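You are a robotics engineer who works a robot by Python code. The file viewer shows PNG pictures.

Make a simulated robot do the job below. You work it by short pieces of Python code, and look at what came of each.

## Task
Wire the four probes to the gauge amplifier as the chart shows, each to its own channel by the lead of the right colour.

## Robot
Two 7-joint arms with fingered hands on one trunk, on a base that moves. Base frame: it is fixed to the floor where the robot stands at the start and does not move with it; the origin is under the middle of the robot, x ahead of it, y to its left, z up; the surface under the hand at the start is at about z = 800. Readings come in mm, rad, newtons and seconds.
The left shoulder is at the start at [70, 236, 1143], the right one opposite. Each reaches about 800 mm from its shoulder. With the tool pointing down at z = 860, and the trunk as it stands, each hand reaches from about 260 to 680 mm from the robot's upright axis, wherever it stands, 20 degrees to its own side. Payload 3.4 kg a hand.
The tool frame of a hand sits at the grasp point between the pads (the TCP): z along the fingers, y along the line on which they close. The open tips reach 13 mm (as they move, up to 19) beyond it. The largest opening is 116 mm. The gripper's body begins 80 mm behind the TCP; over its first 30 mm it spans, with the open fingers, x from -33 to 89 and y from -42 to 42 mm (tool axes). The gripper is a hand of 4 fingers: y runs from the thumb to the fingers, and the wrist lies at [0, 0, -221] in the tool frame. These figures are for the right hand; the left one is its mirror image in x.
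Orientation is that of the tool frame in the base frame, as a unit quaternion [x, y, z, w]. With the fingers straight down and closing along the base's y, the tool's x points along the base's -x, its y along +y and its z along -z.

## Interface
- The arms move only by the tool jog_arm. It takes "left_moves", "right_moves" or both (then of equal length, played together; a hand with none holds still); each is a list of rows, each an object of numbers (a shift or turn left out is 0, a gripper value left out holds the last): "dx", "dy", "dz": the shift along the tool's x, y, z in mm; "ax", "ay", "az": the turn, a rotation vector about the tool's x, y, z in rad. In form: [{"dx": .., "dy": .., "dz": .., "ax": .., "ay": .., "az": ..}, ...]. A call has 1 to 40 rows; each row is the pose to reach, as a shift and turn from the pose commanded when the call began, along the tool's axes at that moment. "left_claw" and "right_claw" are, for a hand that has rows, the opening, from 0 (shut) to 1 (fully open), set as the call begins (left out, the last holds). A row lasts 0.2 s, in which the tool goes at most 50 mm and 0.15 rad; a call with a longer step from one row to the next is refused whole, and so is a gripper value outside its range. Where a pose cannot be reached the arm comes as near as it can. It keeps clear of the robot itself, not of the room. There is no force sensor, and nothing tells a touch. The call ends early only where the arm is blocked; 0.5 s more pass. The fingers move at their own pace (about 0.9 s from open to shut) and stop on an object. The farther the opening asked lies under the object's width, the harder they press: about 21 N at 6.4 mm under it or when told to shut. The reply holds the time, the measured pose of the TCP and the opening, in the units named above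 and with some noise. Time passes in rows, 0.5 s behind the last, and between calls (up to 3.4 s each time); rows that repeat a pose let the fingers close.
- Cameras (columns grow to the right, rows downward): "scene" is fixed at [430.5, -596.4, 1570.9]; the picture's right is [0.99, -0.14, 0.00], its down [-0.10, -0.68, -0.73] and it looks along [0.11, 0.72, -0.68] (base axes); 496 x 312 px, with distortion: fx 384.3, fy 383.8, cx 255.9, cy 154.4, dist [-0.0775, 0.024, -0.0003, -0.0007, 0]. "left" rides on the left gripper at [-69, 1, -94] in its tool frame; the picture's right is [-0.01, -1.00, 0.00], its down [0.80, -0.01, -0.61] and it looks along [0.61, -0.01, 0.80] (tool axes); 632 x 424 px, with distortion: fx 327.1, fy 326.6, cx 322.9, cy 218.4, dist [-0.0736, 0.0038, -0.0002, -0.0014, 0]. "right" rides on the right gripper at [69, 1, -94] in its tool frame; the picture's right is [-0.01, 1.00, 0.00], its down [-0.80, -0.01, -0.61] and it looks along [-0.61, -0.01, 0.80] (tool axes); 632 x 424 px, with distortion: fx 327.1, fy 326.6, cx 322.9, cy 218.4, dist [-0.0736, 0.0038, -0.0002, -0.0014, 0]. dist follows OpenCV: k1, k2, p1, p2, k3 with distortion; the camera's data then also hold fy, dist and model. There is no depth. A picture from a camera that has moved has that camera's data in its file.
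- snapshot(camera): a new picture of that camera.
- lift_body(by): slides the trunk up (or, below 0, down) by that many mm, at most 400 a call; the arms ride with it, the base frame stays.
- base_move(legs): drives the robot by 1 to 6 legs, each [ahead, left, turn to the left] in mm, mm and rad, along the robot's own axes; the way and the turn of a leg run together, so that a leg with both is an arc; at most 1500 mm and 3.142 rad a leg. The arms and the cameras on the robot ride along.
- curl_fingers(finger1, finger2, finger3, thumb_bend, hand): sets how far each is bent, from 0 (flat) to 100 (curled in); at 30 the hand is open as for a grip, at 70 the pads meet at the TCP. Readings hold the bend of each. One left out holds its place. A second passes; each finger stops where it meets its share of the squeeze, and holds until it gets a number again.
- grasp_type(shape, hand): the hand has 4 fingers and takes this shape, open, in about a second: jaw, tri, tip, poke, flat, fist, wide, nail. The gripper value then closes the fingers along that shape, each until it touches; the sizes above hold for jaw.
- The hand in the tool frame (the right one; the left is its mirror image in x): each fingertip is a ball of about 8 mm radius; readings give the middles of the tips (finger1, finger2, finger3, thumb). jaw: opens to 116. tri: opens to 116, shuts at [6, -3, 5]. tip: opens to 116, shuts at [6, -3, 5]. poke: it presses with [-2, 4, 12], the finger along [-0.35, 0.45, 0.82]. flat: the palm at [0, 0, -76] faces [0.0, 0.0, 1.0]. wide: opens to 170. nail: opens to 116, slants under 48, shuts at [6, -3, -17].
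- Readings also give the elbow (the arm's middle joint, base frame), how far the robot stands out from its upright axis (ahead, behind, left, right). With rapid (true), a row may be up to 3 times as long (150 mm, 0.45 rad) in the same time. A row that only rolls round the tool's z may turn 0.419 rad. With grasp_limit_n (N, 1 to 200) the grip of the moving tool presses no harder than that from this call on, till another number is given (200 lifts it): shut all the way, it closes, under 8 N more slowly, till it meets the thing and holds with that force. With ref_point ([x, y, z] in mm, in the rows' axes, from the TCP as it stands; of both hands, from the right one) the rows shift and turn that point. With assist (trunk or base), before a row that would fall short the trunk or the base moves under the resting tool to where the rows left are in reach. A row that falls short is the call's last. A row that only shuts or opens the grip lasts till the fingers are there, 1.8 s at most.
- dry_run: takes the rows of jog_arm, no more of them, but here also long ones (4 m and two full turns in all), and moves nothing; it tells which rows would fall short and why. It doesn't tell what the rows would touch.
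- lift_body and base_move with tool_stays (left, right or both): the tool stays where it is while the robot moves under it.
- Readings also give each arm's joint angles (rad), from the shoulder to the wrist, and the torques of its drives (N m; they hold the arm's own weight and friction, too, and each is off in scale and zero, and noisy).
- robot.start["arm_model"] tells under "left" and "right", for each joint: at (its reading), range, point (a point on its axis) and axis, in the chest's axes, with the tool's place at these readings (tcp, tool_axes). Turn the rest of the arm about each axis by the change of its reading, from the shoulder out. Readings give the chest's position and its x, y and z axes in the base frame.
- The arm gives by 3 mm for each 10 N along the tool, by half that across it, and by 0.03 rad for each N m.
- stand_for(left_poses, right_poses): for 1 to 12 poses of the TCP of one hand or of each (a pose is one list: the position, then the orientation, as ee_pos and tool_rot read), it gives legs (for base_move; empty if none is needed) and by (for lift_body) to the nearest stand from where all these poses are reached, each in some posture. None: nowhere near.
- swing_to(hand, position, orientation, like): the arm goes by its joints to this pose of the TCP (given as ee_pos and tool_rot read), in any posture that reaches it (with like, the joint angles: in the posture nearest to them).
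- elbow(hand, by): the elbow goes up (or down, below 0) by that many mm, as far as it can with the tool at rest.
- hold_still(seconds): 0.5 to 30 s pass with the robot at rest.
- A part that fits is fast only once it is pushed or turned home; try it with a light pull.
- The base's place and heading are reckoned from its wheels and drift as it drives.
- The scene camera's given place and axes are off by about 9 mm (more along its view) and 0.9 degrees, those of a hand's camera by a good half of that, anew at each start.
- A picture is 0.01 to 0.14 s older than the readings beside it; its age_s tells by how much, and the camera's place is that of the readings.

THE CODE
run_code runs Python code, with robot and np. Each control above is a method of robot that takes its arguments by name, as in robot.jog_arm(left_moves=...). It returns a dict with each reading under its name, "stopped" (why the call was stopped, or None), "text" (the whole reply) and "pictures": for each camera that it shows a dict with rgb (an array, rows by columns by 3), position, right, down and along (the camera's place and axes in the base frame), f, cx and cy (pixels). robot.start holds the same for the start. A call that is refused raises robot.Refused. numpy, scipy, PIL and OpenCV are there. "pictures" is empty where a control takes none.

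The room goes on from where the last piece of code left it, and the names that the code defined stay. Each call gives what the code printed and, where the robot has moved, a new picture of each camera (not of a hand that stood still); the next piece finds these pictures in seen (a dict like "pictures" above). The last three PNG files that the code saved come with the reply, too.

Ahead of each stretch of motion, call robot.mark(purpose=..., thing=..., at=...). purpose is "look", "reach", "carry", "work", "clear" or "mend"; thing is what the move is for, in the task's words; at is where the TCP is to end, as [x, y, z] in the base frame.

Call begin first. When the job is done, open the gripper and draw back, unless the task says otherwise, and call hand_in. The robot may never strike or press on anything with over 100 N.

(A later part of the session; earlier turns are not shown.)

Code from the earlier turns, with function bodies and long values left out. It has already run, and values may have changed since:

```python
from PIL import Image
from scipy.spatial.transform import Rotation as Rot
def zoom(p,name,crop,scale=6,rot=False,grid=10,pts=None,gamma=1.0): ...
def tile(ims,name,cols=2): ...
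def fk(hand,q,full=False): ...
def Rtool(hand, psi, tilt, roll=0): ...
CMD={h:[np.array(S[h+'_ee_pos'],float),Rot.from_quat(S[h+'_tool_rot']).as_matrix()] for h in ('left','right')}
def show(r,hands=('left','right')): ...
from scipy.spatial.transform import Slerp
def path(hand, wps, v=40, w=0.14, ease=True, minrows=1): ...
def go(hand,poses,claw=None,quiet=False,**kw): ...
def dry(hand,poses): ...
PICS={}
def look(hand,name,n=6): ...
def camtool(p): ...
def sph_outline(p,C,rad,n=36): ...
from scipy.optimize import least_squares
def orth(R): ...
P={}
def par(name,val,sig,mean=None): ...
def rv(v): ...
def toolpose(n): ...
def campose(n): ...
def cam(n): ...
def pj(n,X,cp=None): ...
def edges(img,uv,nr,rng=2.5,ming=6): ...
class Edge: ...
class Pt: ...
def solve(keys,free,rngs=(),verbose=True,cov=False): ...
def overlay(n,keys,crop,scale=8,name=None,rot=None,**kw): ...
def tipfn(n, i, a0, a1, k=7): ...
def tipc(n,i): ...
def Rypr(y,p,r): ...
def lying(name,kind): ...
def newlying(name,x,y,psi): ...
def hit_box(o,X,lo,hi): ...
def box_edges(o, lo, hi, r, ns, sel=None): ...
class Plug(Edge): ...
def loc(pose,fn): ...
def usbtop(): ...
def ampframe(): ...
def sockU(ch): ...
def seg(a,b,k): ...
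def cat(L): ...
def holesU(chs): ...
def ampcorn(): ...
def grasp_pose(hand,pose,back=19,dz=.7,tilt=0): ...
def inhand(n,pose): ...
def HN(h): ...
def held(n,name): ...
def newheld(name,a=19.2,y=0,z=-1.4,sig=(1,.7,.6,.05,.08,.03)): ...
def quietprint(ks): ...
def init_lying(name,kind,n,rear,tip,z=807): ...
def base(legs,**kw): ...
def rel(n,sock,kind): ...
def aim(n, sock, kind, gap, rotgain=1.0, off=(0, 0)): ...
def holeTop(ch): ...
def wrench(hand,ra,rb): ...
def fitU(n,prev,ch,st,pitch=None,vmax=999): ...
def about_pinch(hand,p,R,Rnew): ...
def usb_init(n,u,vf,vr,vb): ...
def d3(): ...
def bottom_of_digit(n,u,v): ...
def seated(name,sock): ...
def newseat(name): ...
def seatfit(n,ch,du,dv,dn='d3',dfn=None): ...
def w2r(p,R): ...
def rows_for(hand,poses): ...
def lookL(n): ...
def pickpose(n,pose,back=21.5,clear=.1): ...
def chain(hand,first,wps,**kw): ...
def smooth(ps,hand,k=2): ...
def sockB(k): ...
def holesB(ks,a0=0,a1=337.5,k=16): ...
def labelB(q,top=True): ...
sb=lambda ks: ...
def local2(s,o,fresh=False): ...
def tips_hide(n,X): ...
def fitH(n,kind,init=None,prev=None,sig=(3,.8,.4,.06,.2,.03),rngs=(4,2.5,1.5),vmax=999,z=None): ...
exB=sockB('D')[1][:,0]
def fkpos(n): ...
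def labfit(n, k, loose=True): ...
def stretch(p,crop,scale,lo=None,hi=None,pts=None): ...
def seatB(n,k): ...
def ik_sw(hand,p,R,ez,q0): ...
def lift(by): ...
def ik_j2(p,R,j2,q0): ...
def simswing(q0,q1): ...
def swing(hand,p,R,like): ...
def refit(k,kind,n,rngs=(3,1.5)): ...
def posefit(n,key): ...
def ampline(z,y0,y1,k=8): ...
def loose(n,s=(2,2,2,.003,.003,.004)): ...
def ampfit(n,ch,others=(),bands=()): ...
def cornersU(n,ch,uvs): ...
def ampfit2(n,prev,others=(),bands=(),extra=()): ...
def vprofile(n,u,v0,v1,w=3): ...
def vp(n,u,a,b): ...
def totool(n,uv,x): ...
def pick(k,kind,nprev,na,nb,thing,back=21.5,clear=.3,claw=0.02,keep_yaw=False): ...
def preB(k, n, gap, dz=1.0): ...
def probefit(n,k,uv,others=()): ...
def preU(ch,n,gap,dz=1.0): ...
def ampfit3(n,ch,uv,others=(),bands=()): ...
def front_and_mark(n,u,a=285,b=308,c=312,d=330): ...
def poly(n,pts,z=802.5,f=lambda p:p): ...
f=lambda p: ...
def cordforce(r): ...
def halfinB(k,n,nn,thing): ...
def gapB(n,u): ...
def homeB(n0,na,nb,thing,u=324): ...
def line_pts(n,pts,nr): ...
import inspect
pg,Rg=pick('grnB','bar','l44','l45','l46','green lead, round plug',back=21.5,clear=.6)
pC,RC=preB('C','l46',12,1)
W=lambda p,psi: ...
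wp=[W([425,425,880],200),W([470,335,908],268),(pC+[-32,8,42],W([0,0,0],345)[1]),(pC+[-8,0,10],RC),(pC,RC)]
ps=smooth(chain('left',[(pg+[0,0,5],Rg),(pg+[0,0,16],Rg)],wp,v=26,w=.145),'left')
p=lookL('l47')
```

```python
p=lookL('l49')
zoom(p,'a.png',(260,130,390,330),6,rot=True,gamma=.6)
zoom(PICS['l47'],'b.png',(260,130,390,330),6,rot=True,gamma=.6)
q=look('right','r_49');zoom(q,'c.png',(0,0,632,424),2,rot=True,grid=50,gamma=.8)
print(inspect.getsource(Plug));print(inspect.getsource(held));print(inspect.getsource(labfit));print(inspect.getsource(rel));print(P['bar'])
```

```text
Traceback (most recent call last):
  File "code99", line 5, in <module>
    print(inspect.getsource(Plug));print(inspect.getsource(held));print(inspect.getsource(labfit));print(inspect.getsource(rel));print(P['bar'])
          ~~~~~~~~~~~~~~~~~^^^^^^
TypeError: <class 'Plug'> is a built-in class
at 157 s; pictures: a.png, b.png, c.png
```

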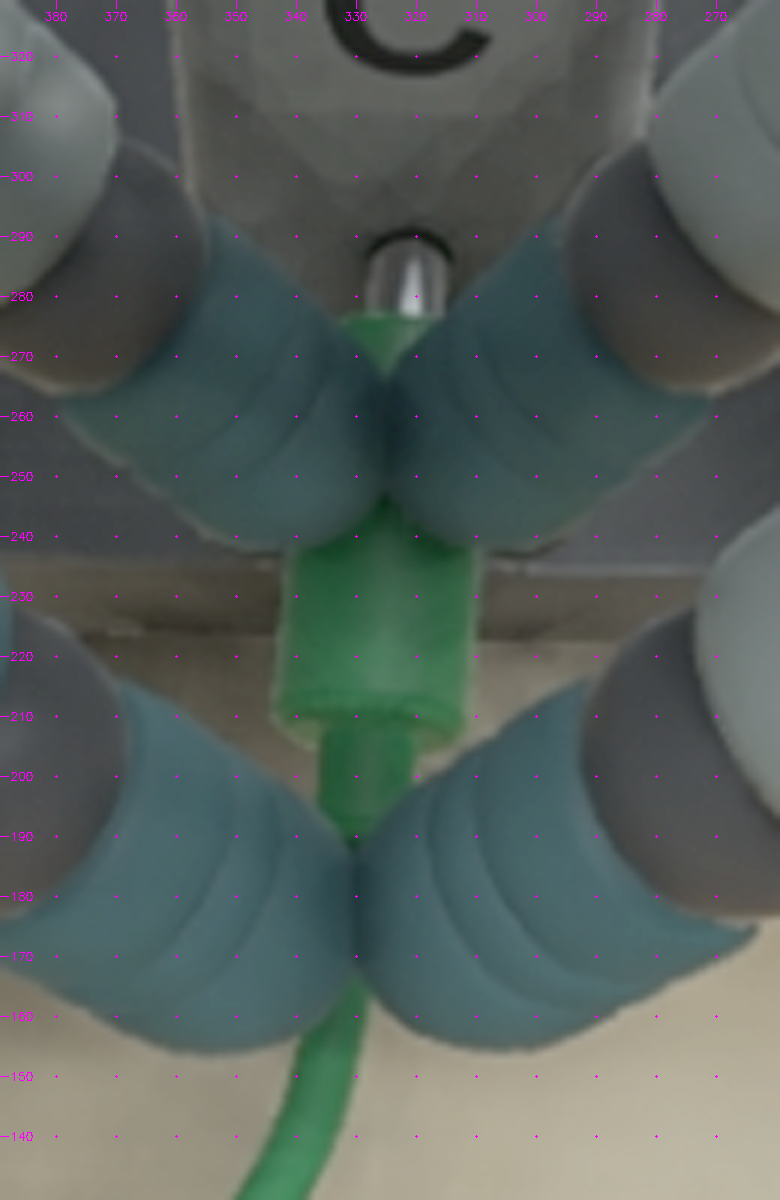

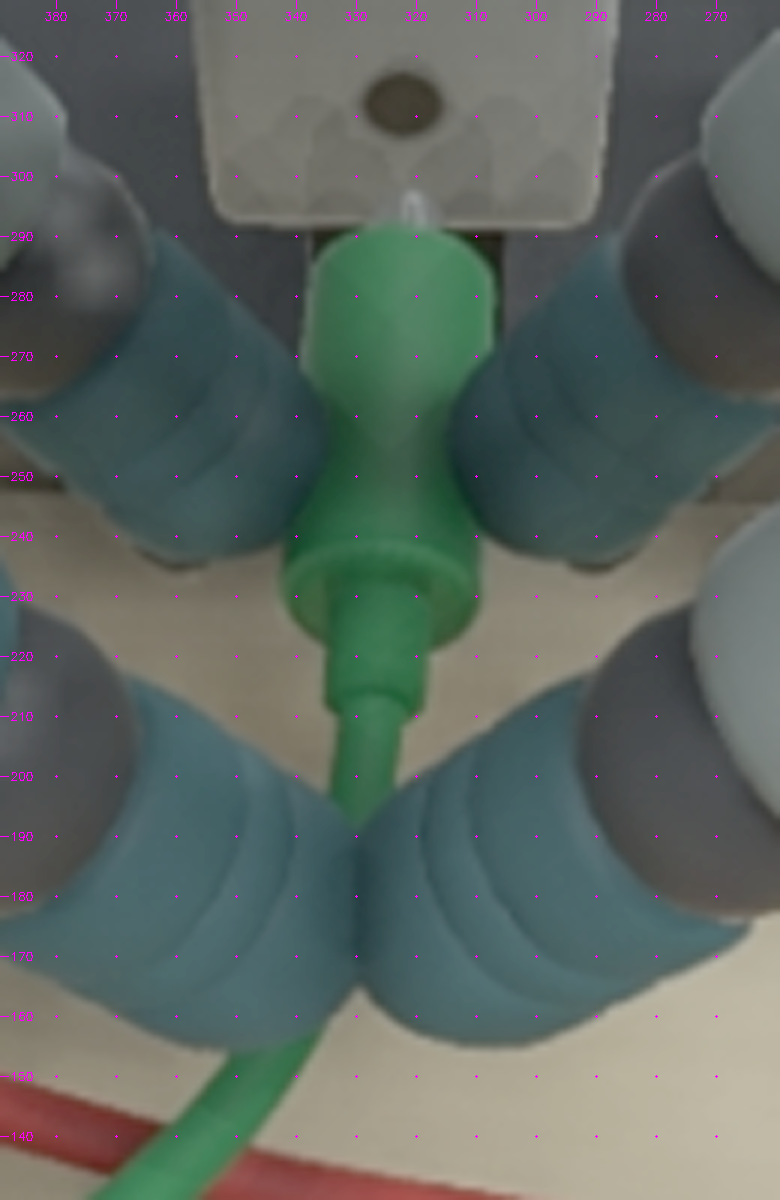

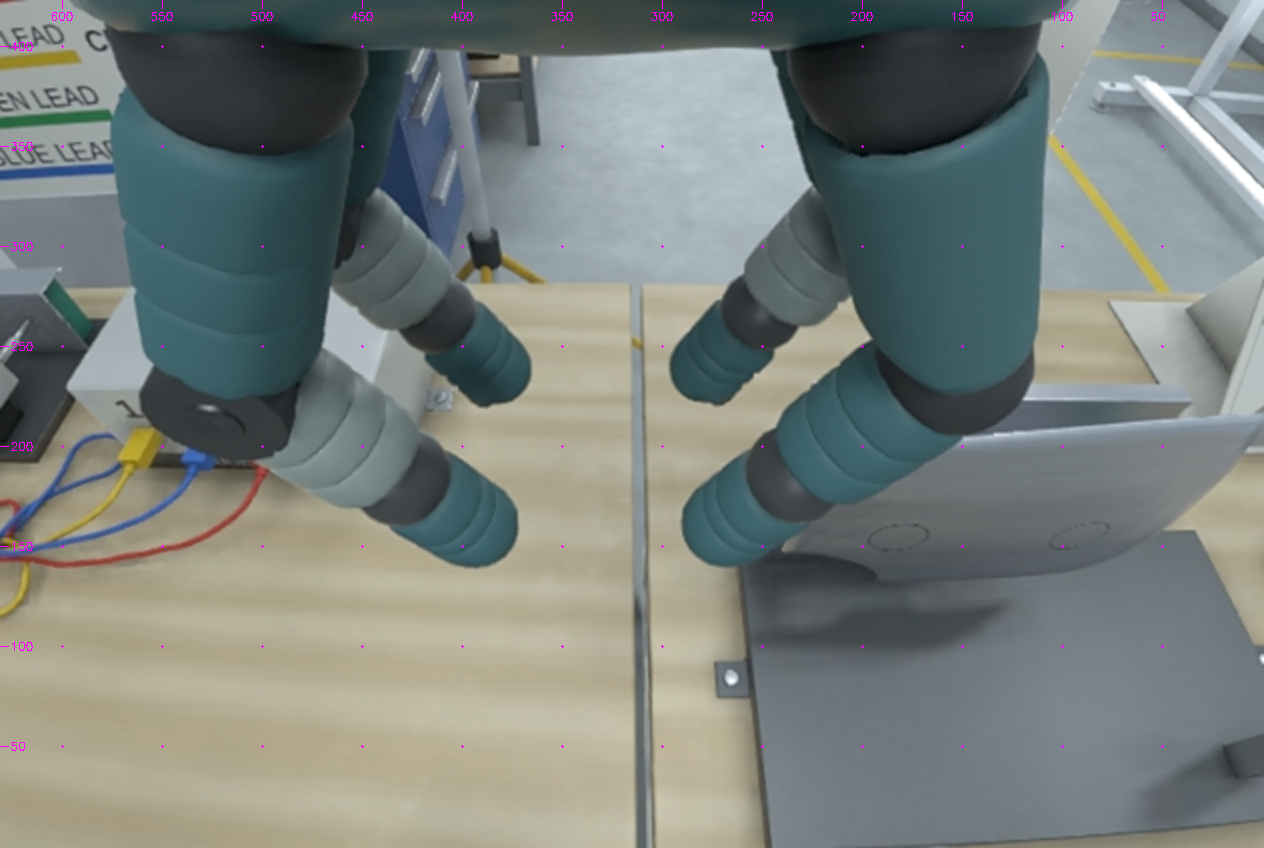

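```python
n='l49';loose(n,(1,1,.7,.002,.002,.003))
Pt('bq'+n,n,sb('C'),[(321.2,285.3)],.5);solve(['bq'+n],['pose_'+n],verbose=2)
Edge('hb_'+n,n,holesB('C',10,170,10));Edge('lab_'+n,n,labelB('C'));Edge('labA_'+n,n,labelB('A'))
solve(['hb_'+n,'lab_'+n,'labA_'+n],['pose_'+n],(2,1.5),verbose=2)
def insock(name):
    def f():
        s,Rs=sockB('C');v=P[name];R=Rs@Rypr(v[3],v[4],0);tip=s+Rs@v[:3];return tip-R[:,0]*P['bar'][2],R
    return f
best=None
for pit in (-20,-28,-35,-42):
  for dx in (1,3):
    par('gs',[dx,0,0,0,np.radians(pit)],[3,.6,1,.1,.3]);o=Plug('gs49',n,'bar',insock('gs'));o.more=True
    solve(['gs49'],['gs'],(4,2.5,1.5),verbose=False);sc=o.ok.sum()-np.minimum(o.res()**2,2).sum();print(pit,dx,np.round(P['gs'][:3],2),np.degrees(P['gs'][3:]),o.ok.sum(),sc)
    if best is None or sc>best[0]: best=(sc,P['gs'].copy())
P['gs']=best[1];solve(['gs49'],['gs'],(1.5,),verbose=2)
overlay(n,['gs49','hb_'+n,'lab_'+n],(270,170,380,360),6,'a.png',gamma=.6)
print(inhand(n,insock('gs')))
```

```text
{'bql49': (2, 0.13)}
  pose_l49 [0.136, 1.505, 0.149, 0.0, -0.0, 0.001] +- [0.643, 0.26, 0.566, 0.002, 0.002, 0.003]
{'hb_l49': (10, 0.72), 'lab_l49': (14, 0.17), 'labA_l49': (26, 0.1)}
  pose_l49 [-0.694, 1.305, 0.229, -0.002, -0.001, 0.005] +- [0.214, 0.079, 0.185, 0.001, 0.002, 0.002]
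-20 1 [0.3 0.1 0.1] [ -2.9 -20.2] 36 5.909614538256882
-20 3 [ 1.5  0.  -1.2] [ -2.3 -16.9] 30 0.9968654614637629
-28 1 [-0.   0.1  0.4] [ -2.8 -19.8] 35 3.810732090404265
-28 3 [ 2.  -0.   0.2] [ -3.1 -27. ] 34 1.5071778992183127
-35 1 [-0.5  0.1  1.3] [ -3.2 -33.6] 31 7.155001446220272
-35 3 [ 1.   0.1 -0.4] [ -2.4 -21.4] 36 1.3072714338886229
-42 1 [-0.6  0.1  1.9] [ -4.2 -44. ] 33 7.378257329540794
-42 3 [ 2.7  0.  -0.3] [ -3.2 -28.4] 37 1.2482576421592029
{'gs49': (33, 0.61)}
  gs [-0.56, 0.051, 1.903, -0.074, -0.767] +- [0.503, 0.115, 0.552, 0.006, 0.016]
(array([ 34.8,  -1.4, -11. ]), array([ -6. , -44.9,   0.3]))
at 157 s; pictures: a.png
```

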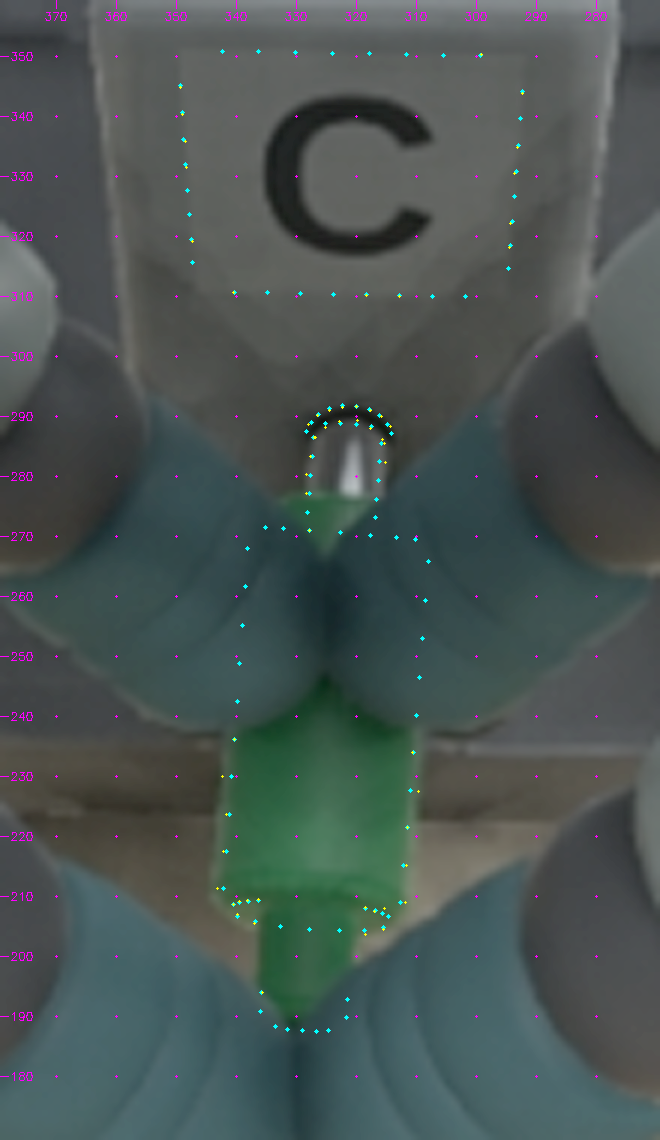

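```python
p=PICS['l49']
ims=[lookL('l49_%d'%i)['rgb'].astype(float) for i in range(6)]
avg=np.mean(ims,0)
def st(img,crop,sc,lo,hi):
    a=np.clip((img-lo)/(hi-lo),0,1)**.8*255
    return zoom(a.astype(np.uint8),None,crop,sc,rot=True,grid=5)
tile([st(avg,(303,180,351,250),14,10,110),st(avg,(303,255,345,300),14,10,130)],'a.png')
Image.fromarray(st(PICS['l47']['rgb'].astype(float),(303,190,351,260),14,10,110)).save('b.png')
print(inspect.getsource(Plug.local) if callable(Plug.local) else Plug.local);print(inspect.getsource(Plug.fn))
```

```text
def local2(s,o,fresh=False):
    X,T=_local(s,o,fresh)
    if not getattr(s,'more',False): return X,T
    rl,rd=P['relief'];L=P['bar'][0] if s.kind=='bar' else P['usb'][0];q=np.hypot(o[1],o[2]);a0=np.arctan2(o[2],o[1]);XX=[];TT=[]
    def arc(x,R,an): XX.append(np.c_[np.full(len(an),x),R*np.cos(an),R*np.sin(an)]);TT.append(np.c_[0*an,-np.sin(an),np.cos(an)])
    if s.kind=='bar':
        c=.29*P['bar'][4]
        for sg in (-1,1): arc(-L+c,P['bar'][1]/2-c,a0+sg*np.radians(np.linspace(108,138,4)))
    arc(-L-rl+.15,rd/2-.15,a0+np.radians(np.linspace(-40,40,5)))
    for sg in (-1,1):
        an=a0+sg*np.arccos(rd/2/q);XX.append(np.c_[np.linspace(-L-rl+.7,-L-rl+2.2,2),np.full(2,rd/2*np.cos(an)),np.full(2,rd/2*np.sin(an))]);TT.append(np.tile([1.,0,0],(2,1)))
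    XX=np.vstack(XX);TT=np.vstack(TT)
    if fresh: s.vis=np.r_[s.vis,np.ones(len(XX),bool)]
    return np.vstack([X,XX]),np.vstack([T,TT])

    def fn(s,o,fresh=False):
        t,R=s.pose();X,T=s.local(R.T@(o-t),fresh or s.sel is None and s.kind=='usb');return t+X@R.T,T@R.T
at 157 s; pictures: a.png, b.png
```

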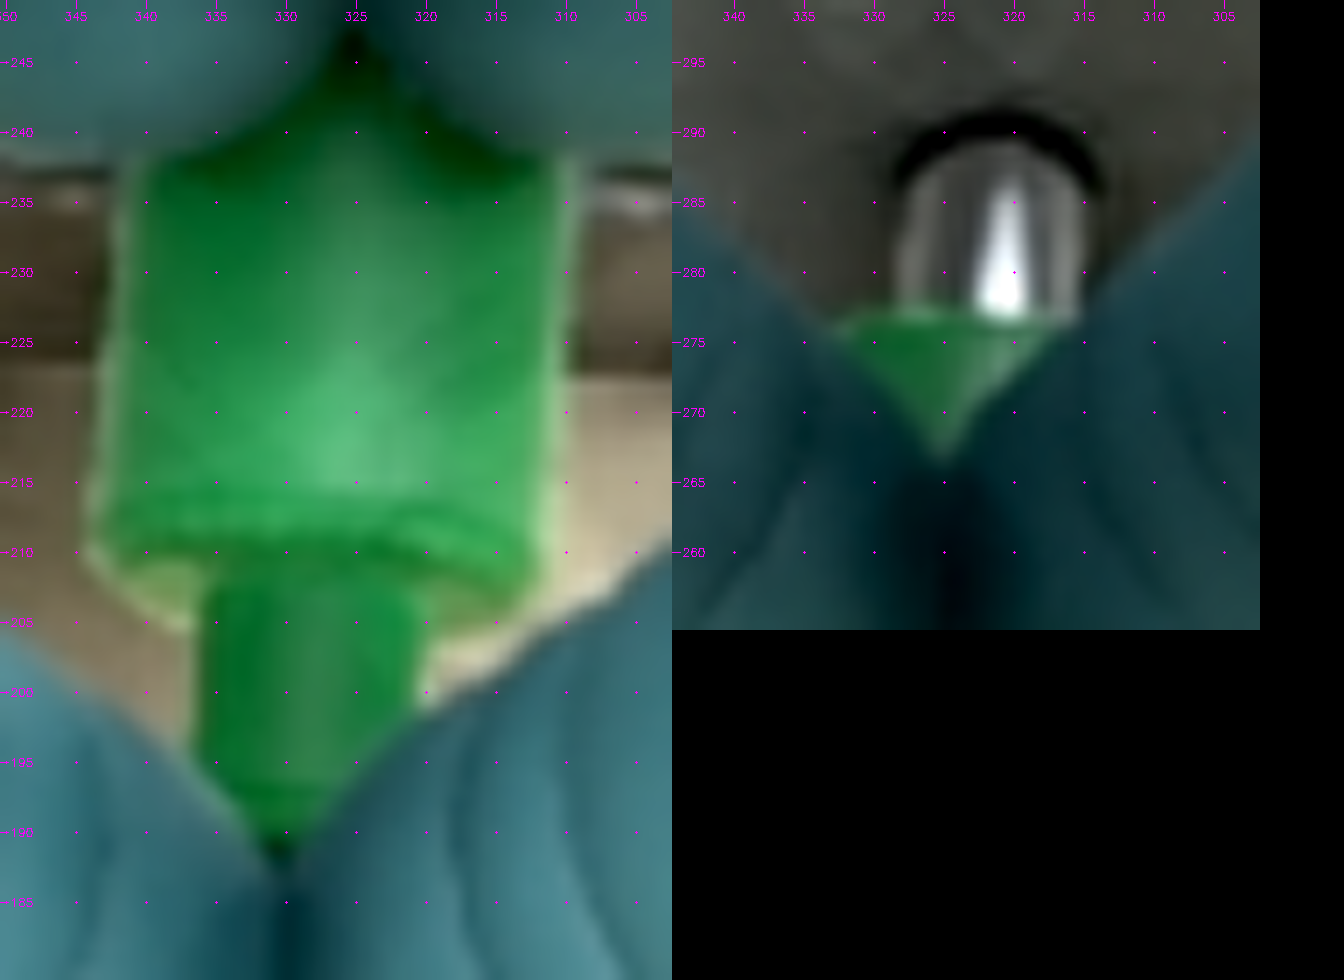

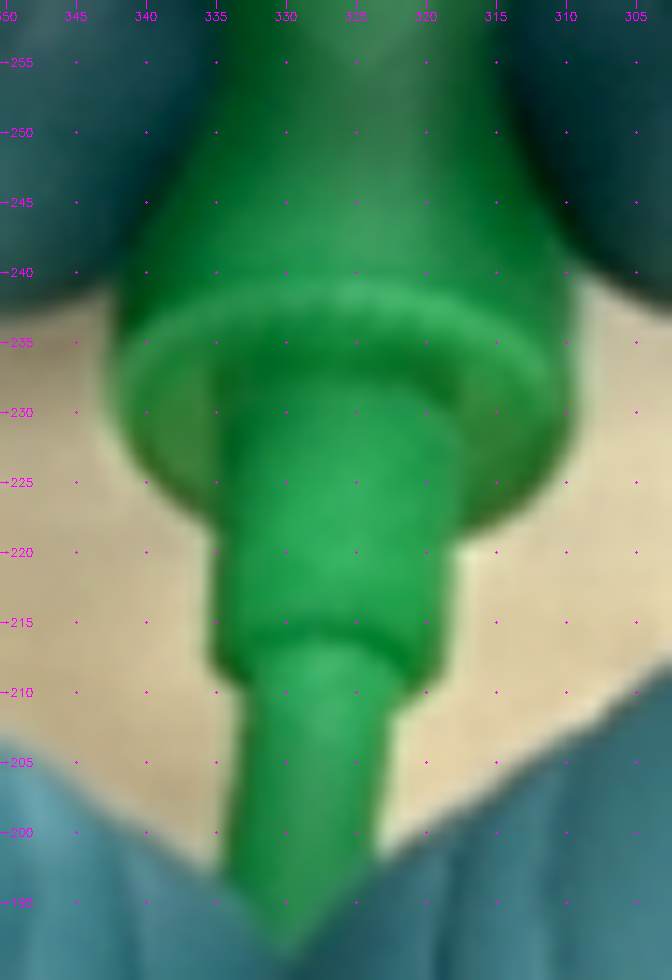

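```python
for k in P:
    if k.startswith('h_l') and k[2:] in PICS:
        r=PICS[k[2:]]['r'];T=r['left_fingertips'];T=np.array(list(T.values()) if isinstance(T,dict) else T)
        print(k,np.round(P[k][:3],1),'front',round(T[1,1]-T[2,1],1),'z',T[1,2],T[2,2],'rear',round(T[0,1]-T[3,1],1),'z',T[0,2],T[3,2],r['left_bend'])
n='l49';L,D,lp,dp,ch=P['bar'];print(P['relief'])
def resid(v):
    s,Rs=sockB('C');R=Rs@Rypr(v[3],v[4],0);t=s+Rs@v[:3];o=campose(n)[0];ax=R[:,0]
    def top(x,rad):
        c=t+ax*x;d=o-c;d-=ax*(d@ax);return c+d/np.linalg.norm(d)*rad
    def side(x,rad,sg):
        c=t+ax*x;d=np.cross(ax,o-c);return c+sg*d/np.linalg.norm(d)*rad
    e=[]
    e+=list((pj(n,t+ax*(-L+.7))[0]-[327.8,208.8])/.5)
    e.append((pj(n,top(-.44,D/2-.44))[0,1]-277)/.5)
    e.append((pj(n,top(-L+1.5,D/2))[0,1]-214.3)/.7)
    e.append((pj(n,top(-L+.44,-D/2+.44))[0,1]-203.8)/.7)
    e.append((pj(n,t+ax*3)[0,0]-321.8)/.3)
    a,b=pj(n,side(-L+2,D/2,1))[0],pj(n,side(-L+2,D/2,-1))[0];e.append((abs(a[0]-b[0])-32.6)/.4)
    e.append((pj(n,top(-L-P['relief'][0],P['relief'][1]/2))[0,1]-192.5)/1.)
    tip=Rs.T@(t+ax*8.5-s);e+= [tip[1]/.5,tip[2]/.7]
    return np.array(e)
r=least_squares(resid,[-7,0,-3,0,-.3]);v=r.x;print(v[:3],np.degrees(v[3:]),r.fun)
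s,Rs=sockB('C');R=Rs@Rypr(v[3],v[4],0);t=s+Rs@v[:3];print('tip',Rs.T@(t+R[:,0]*8.5-s));PL=(t,R);print(inhand(n,lambda:PL))
o=Plug('gs49',n,'bar',lambda:PL);o.more=True
overlay(n,['gs49'],(290,170,360,300),8,'a.png',gamma=.6)
```

```text
h_l5 [23.  -0.8 -1.3] front 21.7 z 4.0 4.8 rear 16.8 z 2.9 3.4 [70.0, 67.0, 68.0, 68.0]
h_l6 [22.3 -0.8 -1.6] front 22.5 z 4.4 4.8 rear 16.9 z 2.9 2.9 [70.0, 67.0, 68.0, 68.0]
h_l7 [22.7 -0.7 -1.8] front 22.5 z 4.4 4.8 rear 16.9 z 2.9 2.9 [70.0, 67.0, 68.0, 68.0]
h_l8 [21.8 -0.8 -1.5] front 22.5 z 4.4 4.8 rear 16.9 z 2.9 2.9 [70.0, 67.0, 68.0, 68.0]
h_l9 [20.7 -0.7 -1.4] front 22.5 z 4.4 4.8 rear 16.9 z 2.9 2.9 [70.0, 67.0, 68.0, 68.0]
h_l10 [21.5 -0.7 -1.5] front 22.5 z 4.4 4.8 rear 16.9 z 2.9 2.9 [70.0, 67.0, 68.0, 68.0]
h_l14 [23.7 -0.6 -1.7] front 28.6 z 4.1 4.1 rear 16.0 z 3.5 2.1 [70.0, 66.0, 66.0, 69.0]
h_l15 [23.9 -0.7 -1.5] front 28.6 z 4.1 4.1 rear 16.0 z 3.5 2.1 [70.0, 66.0, 66.0, 69.0]
h_l16 [23.8 -0.7 -1.4] front 28.6 z 4.1 4.1 rear 16.0 z 3.5 2.1 [70.0, 66.0, 66.0, 69.0]
h_l17 [23.1 -0.7 -1.3] front 28.6 z 4.1 4.1 rear 16.0 z 3.5 2.1 [70.0, 66.0, 66.0, 69.0]
h_l22 [20.1  0.4 -0.9] front 23.5 z 4.4 3.9 rear 13.8 z 2.6 2.5 [71.0, 68.0, 67.0, 68.0]
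h_l23 [19.3  0.4 -0.8] front 23.5 z 4.4 3.9 rear 13.8 z 2.6 2.5 [71.0, 68.0, 67.0, 68.0]
h_l24 [18.   0.5 -0.2] front 22.2 z 3.6 3.9 rear 13.8 z 2.6 2.5 [71.0, 68.0, 67.0, 68.0]
h_l29 [23.5 -0.4 -2.2] front 28.4 z 2.9 4.0 rear 18.2 z 3.0 2.6 [70.0, 66.0, 66.0, 67.0]
h_l30 [24.  -0.4 -2.1] front 28.5 z 2.9 3.6 rear 17.8 z 2.8 3.1 [71.0, 66.0, 66.0, 67.0]
h_l31 [23.2 -0.5 -2.2] front 28.5 z 2.9 3.6 rear 17.8 z 2.8 3.1 [71.0, 66.0, 66.0, 67.0]
h_l36 [21.6 -1.3 -1.5] front 23.9 z 4.2 4.2 rear 16.1 z 3.1 4.0 [70.0, 67.0, 68.0, 69.0]
h_l38 [21.1 -0.8 -1.3] front 23.2 z 3.3 4.3 rear 16.0 z 4.2 4.0 [70.0, 67.0, 68.0, 69.0]
h_l39 [21.  -0.7 -1.2] front 23.2 z 3.3 4.3 rear 16.0 z 4.2 4.0 [70.0, 67.0, 68.0, 69.0]
h_l40 [19.8 -0.7 -0.8] front 22.7 z 3.3 4.4 rear 15.2 z 4.2 4.5 [70.0, 67.0, 68.0, 69.0]
h_l46 [19.3 -0.7 -1.5] front 23.3 z 2.4 3.5 rear 14.8 z 1.2 1.9 [72.0, 68.0, 68.0, 67.0]
h_l47 [17.7 -0.8 -1.7] front 24.4 z 5.3 4.7 rear 14.2 z 1.7 3.4 [71.0, 67.0, 68.0, 68.0]
h_l48 [16.8 -0.2 -1.8] front 14.3 z 2.8 3.3 rear 15.0 z 2.9 3.5 [71.0, 71.0, 71.0, 68.0]
[8.2 6.7]
[-7.   0.3 -2.9] [ -2.8 -17.9] [ 0.  -0.2  0.3  1.5  0.3  0.1 -0.6 -2.6 -0.3 -0.3]
tip [ 1.1 -0.1 -0.2]
(array([ 34. ,  -1.6, -10.3]), array([ -4.4, -18.9,   0.2]))
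at 157 s; pictures: a.png
```

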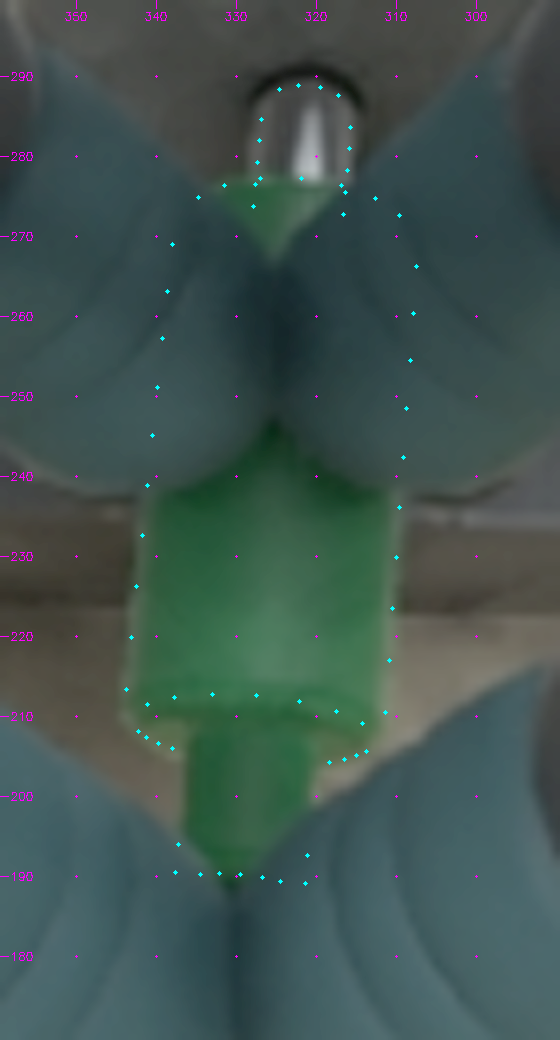

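```python
p0,R0=CMD['left']
robot.mark(purpose='mend',thing='green lead, round plug (slipped from the fingers at probe C)',at=(p0+exB*4+[0,0,4]).tolist())
r=go('left',[(p0+exB*a+[0,0,b],R0) for a,b in ((1.2,.7),(2.3,1.8),(3.2,3),(4,4))])
p=lookL('l50');print(wrench('left',PICS['l47']['r'],p['r']))
tile([zoom(PICS['l49'],None,(285,130,370,330),6,rot=True,gamma=.6),zoom(p,None,(285,130,370,330),6,rot=True,gamma=.6)],'a.png')
```

```text
t 157.7 stopped None
left pos [597.3 236.2 865.5] err [-0.8  1.1 -1.5] rot err deg [-0. -0. -0.] w 3.0 bend [70.0, 69.0, 69.0, 69.0]
   tips [[-19.3, 9.2, 3.5], [18.9, 9.3, 5.0], [18.4, -9.8, 5.2], [-17.9, -9.3, 3.5]] 
   q [0.883, 0.904, -0.916, 1.199, -1.97, 1.513, 1.833] elbow [298.5, 259.8, 1122.9] tq [12.25, 4.4, 4.83, 2.87, 0.05, -0.03, 0.02]
chest [73.0, -176.2, 1226.7] base [73.1, -178.6, 0.002] out [572.0, 263.0, 510.0, 510.0]
[0.1 0.2 0.9]
at 158 s; pictures: scene, left, a.png
```

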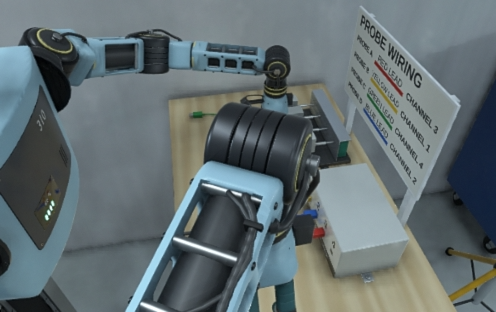

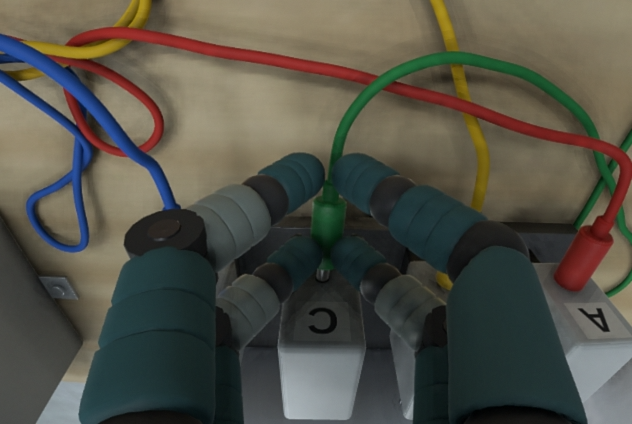

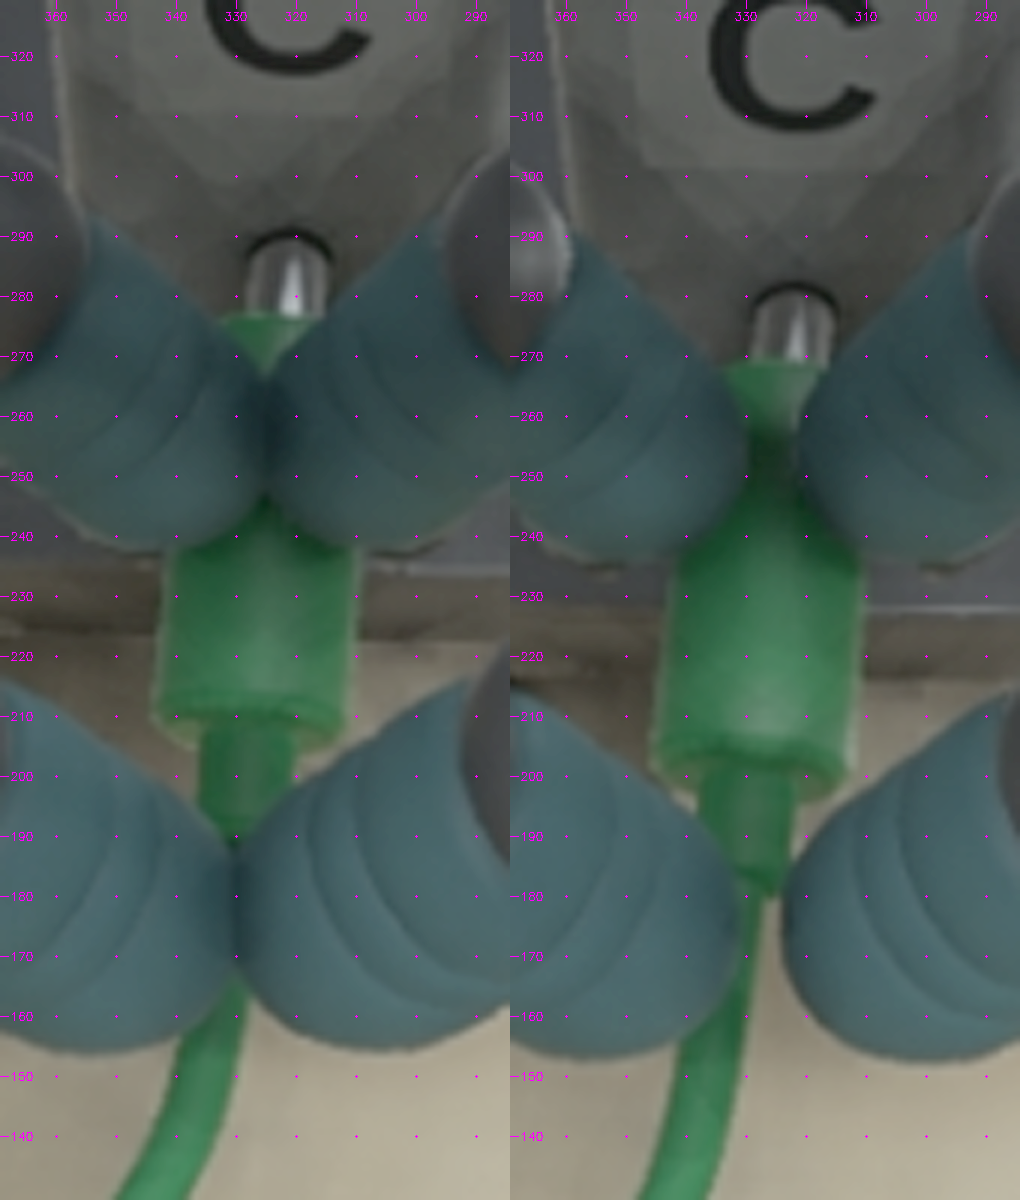

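```python
def fitpic(n,uv,lab=True):
    loose(n,(1,1,.7,.002,.002,.003))
    Pt('bq'+n,n,sb('C'),[uv],.5);solve(['bq'+n],['pose_'+n],verbose=False)
    Edge('hb_'+n,n,holesB('C',30,150,8));Edge('lab_'+n,n,labelB('C'));Edge('labA_'+n,n,labelB('A'))
    solve(['hb_'+n,'lab_'+n,'labA_'+n],['pose_'+n],(2,1.5),verbose=2)
n='l50';fitpic(n,(321.8,276.3))
def resid2(v,n,rear,front,upin):
    s,Rs=sockB('C');R=Rs@Rypr(v[3],v[4],0);t=s+Rs@v[:3];o=campose(n)[0];ax=R[:,0]
    def top(x,rad):
        c=t+ax*x;d=o-c;d-=ax*(d@ax);return c+d/np.linalg.norm(d)*rad
    e=list((pj(n,t+ax*(-L+.7))[0]-rear)/.5)
    e.append((pj(n,top(-.44,D/2-.44))[0,1]-front)/.5);e.append((pj(n,t+ax*3)[0,0]-upin)/.3)
    tip=Rs.T@(t+ax*8.5-s);e+= [tip[1]/.5,(tip[2]+.2)/.4]
    return np.array(e)
r=least_squares(resid2,[-7,0,-3,0,-.3],args=(n,np.array([329,200.7]),269,322.5));v=r.x;print(v[:3],np.degrees(v[3:]),r.fun)
r9=least_squares(resid2,[-7,0,-3,0,-.3],args=('l49',np.array([327.8,208.8]),277,321.8));print(r9.x[:3],np.degrees(r9.x[3:]))
s,Rs=sockB('C');R=Rs@Rypr(v[3],v[4],0);t=s+Rs@v[:3];print('tip',Rs.T@(t+R[:,0]*8.5-s));PL=(t,R);print(inhand(n,lambda:PL))
o=Plug('gs50',n,'bar',lambda:PL);o.more=True
overlay(n,['gs50','lab_'+n,'hb_'+n],(290,160,360,345),6,'a.png',gamma=.6)
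# new grip: front tips on the axis 21.5 behind the shoulder
tt,Rt=toolpose(n);psi=np.degrees(np.arctan2(R[1,0],R[0,0]));pit=np.degrees(np.arcsin(R[2,0]));print(psi,pit)
Rw=Rtool('left',psi+1.5,pit);pin=t-R[:,0]*21.5
want=pin-Rw@np.array([19,.6,4.5]);Dm=Rw@Rt.T
pg2=PICS[n]['cmd'][0]+(want-tt);Rg2=Dm@PICS[n]['cmd'][1]
print(pg2,Rw[:,0],R[:,0],'pose corr',P['pose_'+n],PICS[n]['ee']-PICS[n]['cmd'][0])
```

```text
{'hb_l50': (8, 0.86), 'lab_l50': (16, 0.68), 'labA_l50': (21, 0.41)}
  pose_l50 [1.429, -0.271, -1.114, -0.004, 0.001, -0.001] +- [0.257, 0.084, 0.218, 0.001, 0.002, 0.002]
[-3.6  0.5 -4. ] [ -3.9 -26.3] [ 0. -0.  0. -0.  0.  0.]
[-5.9  0.3 -3.4] [ -3.  -21.8]
tip [ 4.   0.  -0.2]
(array([ 32.1,  -1.3, -12.1]), array([ -5.3, -27.4,   0.4]))
-0.11749104529286841 26.324603639622673
[591.7 236.8 840.4] [0.9 0.  0.4] [ 0.9 -0.   0.4] pose corr [ 1.4 -0.3 -1.1 -0.   0.  -0. ] [-0.8  1.1 -1.5]
at 158 s; pictures: a.png
```

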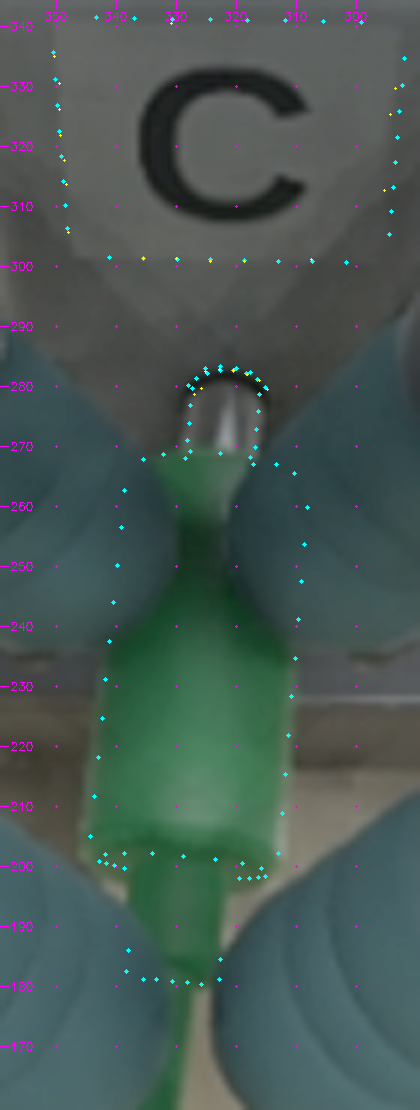

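```python
n='l50'
avg=np.mean([lookL('l50_%d'%i)['rgb'].astype(float) for i in range(6)],0)
tile([st(avg,(303,175,351,245),13,10,110),st(avg,(288,262,356,346),11,20,120)],'a.png')
for i in range(6): print(PICS['l50_%d'%i]['ee'],end=' ')
```

```text
[597.3 236.2 865.5] [597.3 236.2 865.5] [597.3 236.2 865.5] [597.3 236.2 865.5] [597.3 236.2 865.5] [597.3 236.2 865.5]
at 158 s; pictures: a.png
```

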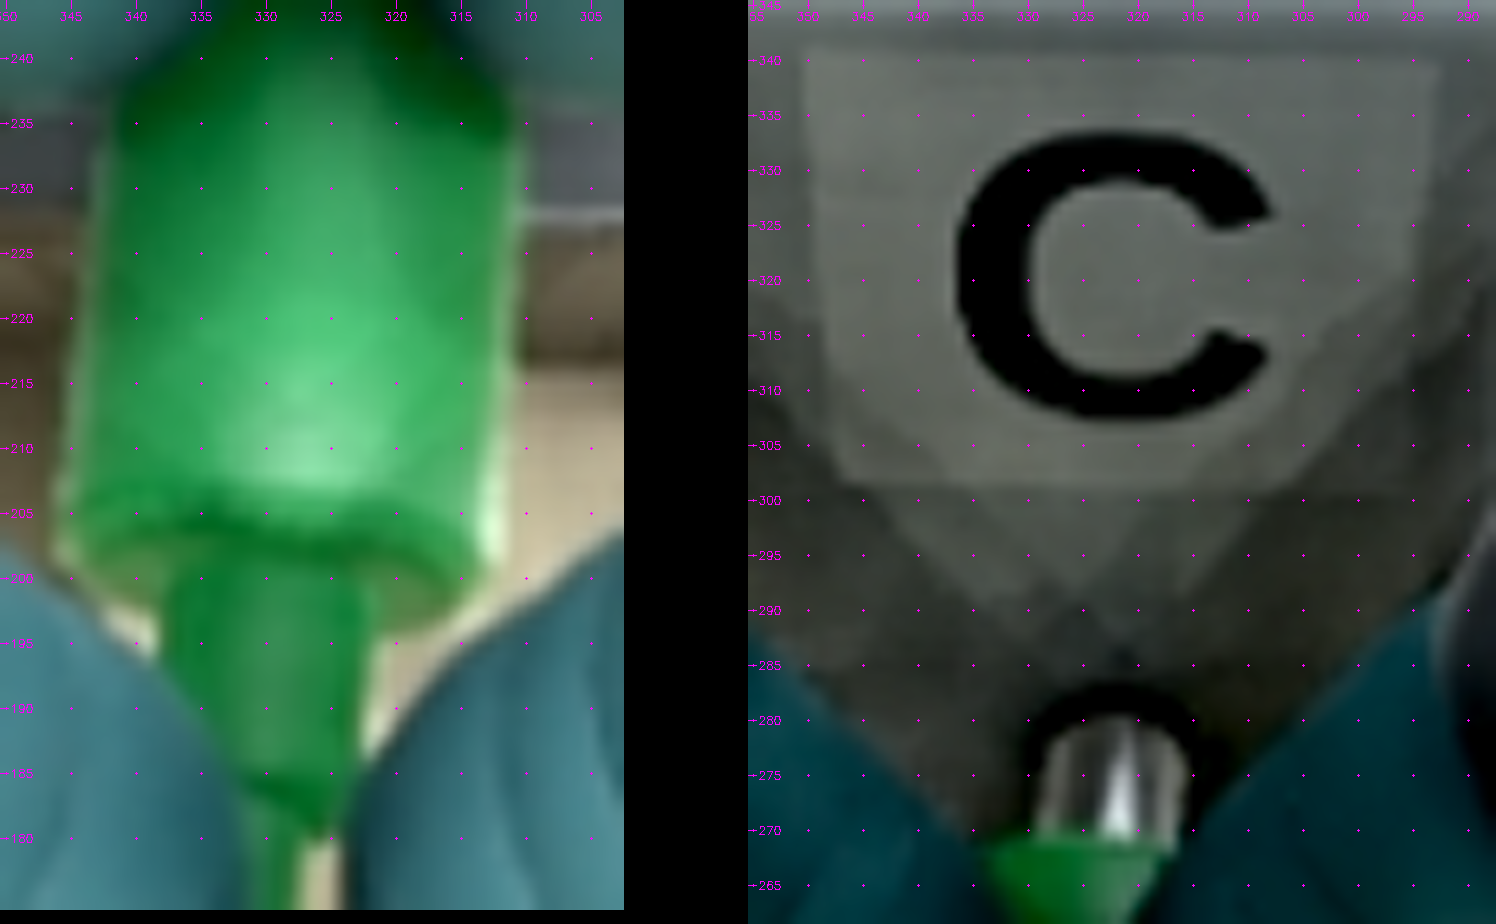

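```python
n='l50';PICS[n]['rgb']=avg.astype(np.uint8)
loose(n,(.7,.7,.6,.002,.002,.003));P['pose_'+n]=np.zeros(6)
Pt('bq'+n,n,sb('C'),[(322.2,277)],.3);solve(['bq'+n],['pose_'+n],verbose=False)
Edge('lab_'+n,n,labelB('C'));Edge('labA_'+n,n,labelB('A'));solve(['bq'+n,'lab_'+n,'labA_'+n],['pose_'+n],(1.5,1.2),verbose=2)
def resid3(v,n,rear,front,upin,rtop,rbot,wid,rel_top):
    s,Rs=sockB('C');R=Rs@Rypr(v[3],v[4],0);t=s+Rs@v[:3];o=campose(n)[0];ax=R[:,0]
    def top(x,rad):
        c=t+ax*x;d=o-c;d-=ax*(d@ax);return c+d/np.linalg.norm(d)*rad
    def side(x,rad,sg):
        c=t+ax*x;d=np.cross(ax,o-c);return c+sg*d/np.linalg.norm(d)*rad
    e=list((pj(n,t+ax*(-L+.7))[0]-rear)/.5)
    e.append((pj(n,top(-.44,D/2-.44))[0,1]-front)/.5);e.append((pj(n,t+ax*3)[0,0]-upin)/.3)
    e.append((pj(n,top(-L+1.5,D/2))[0,1]-rtop)/.7);e.append((pj(n,top(-L+.44,-D/2+.44))[0,1]-rbot)/.7)
    a,b=pj(n,side(-L+2,D/2,1))[0],pj(n,side(-L+2,D/2,-1))[0];e.append((abs(a[0]-b[0])-wid)/.4)
    e.append((pj(n,top(-L-P['relief'][0],P['relief'][1]/2))[0,1]-rel_top)/1.)
    tip=Rs.T@(t+ax*8.5-s);e+= [tip[1]/.5,tip[2]/.7]
    return np.array(e)
r=least_squares(resid3,[-7,0,-3,0,-.3],args=(n,np.array([329.2,200.8]),269.3,322.7,207,194.7,33.6,184.5));v=r.x;print(v[:3],np.degrees(v[3:]),r.fun)
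s,Rs=sockB('C');R=Rs@Rypr(v[3],v[4],0);t=s+Rs@v[:3];print('tip',Rs.T@(t+R[:,0]*8.5-s));PL=(t,R);print(inhand(n,lambda:PL))
tt,Rt=toolpose(n);psi=np.degrees(np.arctan2(R[1,0],R[0,0]));pit=np.degrees(np.arcsin(R[2,0]));print(psi,pit)
Rw=Rtool('left',psi+1.5,pit);pin=t-R[:,0]*21.5
want=pin-Rw@np.array([19,.6,4.5]);Dm=Rw@Rt.T
# commanded = wanted true pose, less the standing offsets (not the momentary tracking error)
pg2,Rg2=w2r(want,Rw);print(pg2,PICS[n]['cmd'][0]+(want-tt))
p0,R0=CMD['left'];f0=p0+R0@np.array([19,0,4.5]);f1=pg2+Rg2@np.array([19,0,4.5]);print(f0,f1)
sl=Slerp([0,1],Rot.from_matrix([R0,Rg2]));ps=[]
for a,b in ((.2,.08),(.45,.25),(.7,.5),(.9,.78),(1,.95),(1,1)):
    Rr=sl(a).as_matrix();ps.append((f0+(f1-f0)*b-Rr@np.array([19,0,4.5]),Rr))
d=dry('left',ps)
```

```text
{'bql50': (2, 0.49), 'lab_l50': (17, 0.31), 'labA_l50': (31, 0.12)}
  pose_l50 [-0.543, -0.837, 0.521, -0.002, -0.001, 0.004] +- [0.214, 0.077, 0.183, 0.001, 0.002, 0.002]
[-7.8  0.3 -1.9] [ -2.8 -13. ] [-0.  -0.5 -0.   0.1  2.   0.3 -1.  -2.4 -0.2  0.1]
tip [ 0.5 -0.1  0. ]
(array([ 29.9,  -1.2, -11.7]), array([ -4.4, -13.9,   0.2]))
0.9416696953714018 12.959592248124775
[585.9 236.3 849.1] [587.3 236.1 850.1]
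[616.9 236.8 862.2] [605.4 237.2 849. ]
every row is in reach
left fingertips at the last pose, as now bent (base frame): [[568.0, 226.0, 841.0], [606.0, 228.0, 848.0], [605.0, 247.0, 848.0], [568.0, 244.0, 841.0]]
at 158 s; pictures: scene
```

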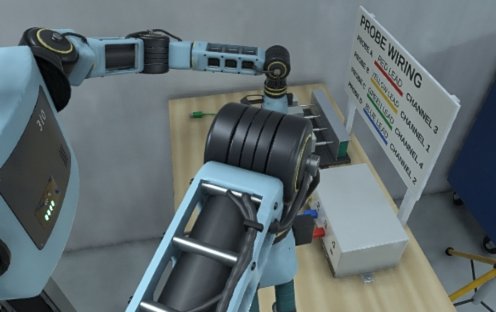

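```python
pgc=pg2+np.array([.6,0,.5])
ps=[(p+np.array([.6,0,.5])*min(1,(i+1)/4),R_) for i,(p,R_) in enumerate(ps)]
robot.mark(purpose='mend',thing='green lead, round plug (grip anew)',at=pgc.tolist())
r=go('left',ps,claw=.185)
p=lookL('l51')
zoom(p,'a.png',(270,130,380,370),5,rot=True,gamma=.6)
```

```text
t 159.3 stopped None
left pos [586.9 235.9 848.8] err [ 0.4 -0.4 -0.8] rot err deg [0.1 0.3 0.2] w 21.8 bend [63.0, 62.0, 63.0, 62.0]
   tips [[-19.1, 18.9, 4.9], [18.3, 19.3, 5.4], [18.9, -18.8, 5.5], [-18.9, -19.5, 4.2]] 
   q [0.674, 1.103, -0.883, 1.51, -2.012, 1.199, 1.939] elbow [244.9, 296.2, 1126.4] tq [9.26, 6.07, 5.53, 2.64, 0.14, -0.21, 0.04]
chest [73.0, -176.0, 1226.7] base [73.1, -178.6, 0.002] out [547.0, 263.0, 539.0, 509.0]
at 159 s; pictures: scene, left, a.png
```

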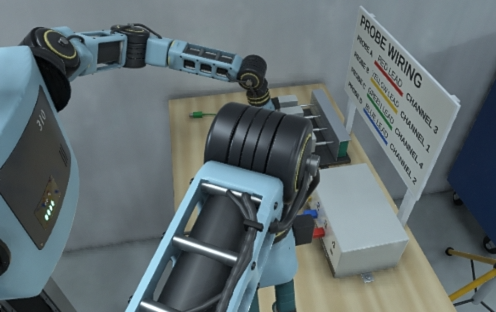

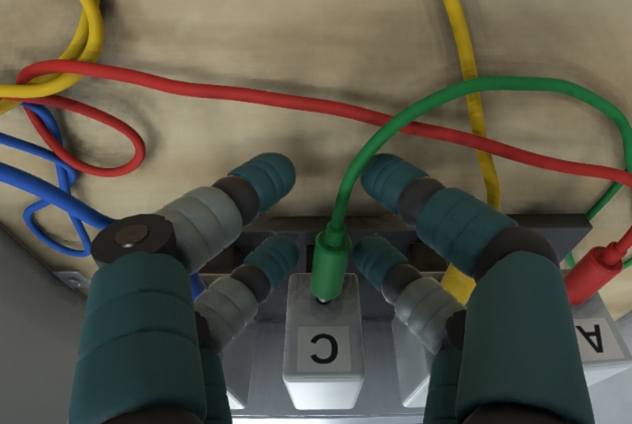

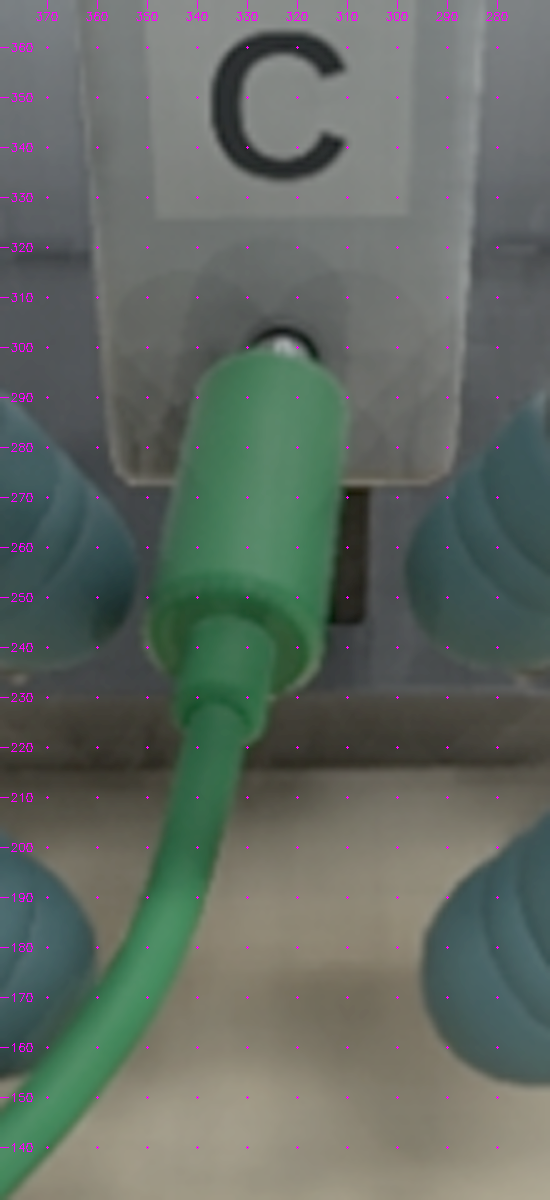

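```python
n='l51';PICS[n]['rgb']=np.mean([lookL('l51_%d'%i)['rgb'].astype(float) for i in range(5)],0).astype(np.uint8)
loose(n,(1,1,.8,.003,.003,.003))
Pt('bq'+n,n,sb('C'),[(323,297.7)],.6);solve(['bq'+n],['pose_'+n],verbose=False)
Edge('hb_'+n,n,holesB('C',30,150,8));Edge('lab_'+n,n,labelB('C'));Edge('labA_'+n,n,labelB('A'))
solve(['hb_'+n,'lab_'+n,'labA_'+n],['pose_'+n],(2.5,1.5),verbose=2)
best=None
for pit in (-12,-8,-4,0):
    par('gs',[.5,0,0,np.radians(-5),np.radians(pit)],[3,.6,.7,.1,.3]);o=Plug('gs51',n,'bar',insock('gs'));o.more=True
    solve(['gs51'],['gs'],(5,3,1.5),verbose=False);sc=o.ok.sum()-np.minimum(o.res()**2,2).sum();print(pit,np.round(P['gs'][:3],2),np.degrees(P['gs'][3:]),o.ok.sum(),sc)
    if best is None or sc>best[0]: best=(sc,P['gs'].copy())
P['gs']=best[1];solve(['gs51'],['gs'],(1.5,),verbose=2)
print(inhand(n,insock('gs')))
overlay(n,['gs51','hb_'+n,'lab_'+n],(280,130,390,380),5,'a.png',gamma=.6)
```

```text
{'hb_l51': (8, 0.31), 'lab_l51': (32, 0.16), 'labA_l51': (22, 0.11)}
  pose_l51 [0.624, 0.217, 1.781, 0.002, -0.001, 0.002] +- [0.275, 0.091, 0.159, 0.001, 0.003, 0.002]
-12 [-1.4  0.2  0.9] [ -6.4 -10. ] 54 13.789121234904457
-8 [-1.3  0.2  0.6] [-6.1 -6.9] 45 25.871048605905003
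-4 [-1.3  0.2  0.6] [-6.1 -6.9] 45 26.227194265636314
0 [ 0.5  0.3 -1.5] [-5.   1.3] 35 15.570745952076983
{'gs51': (45, 0.4)}
  gs [-1.345, 0.195, 0.553, -0.106, -0.121] +- [0.513, 0.101, 0.255, 0.003, 0.007]
(array([37.7, -0.4, -3.7]), array([-5. ,  5.8, -1.3]))
at 159 s; pictures: a.png
```

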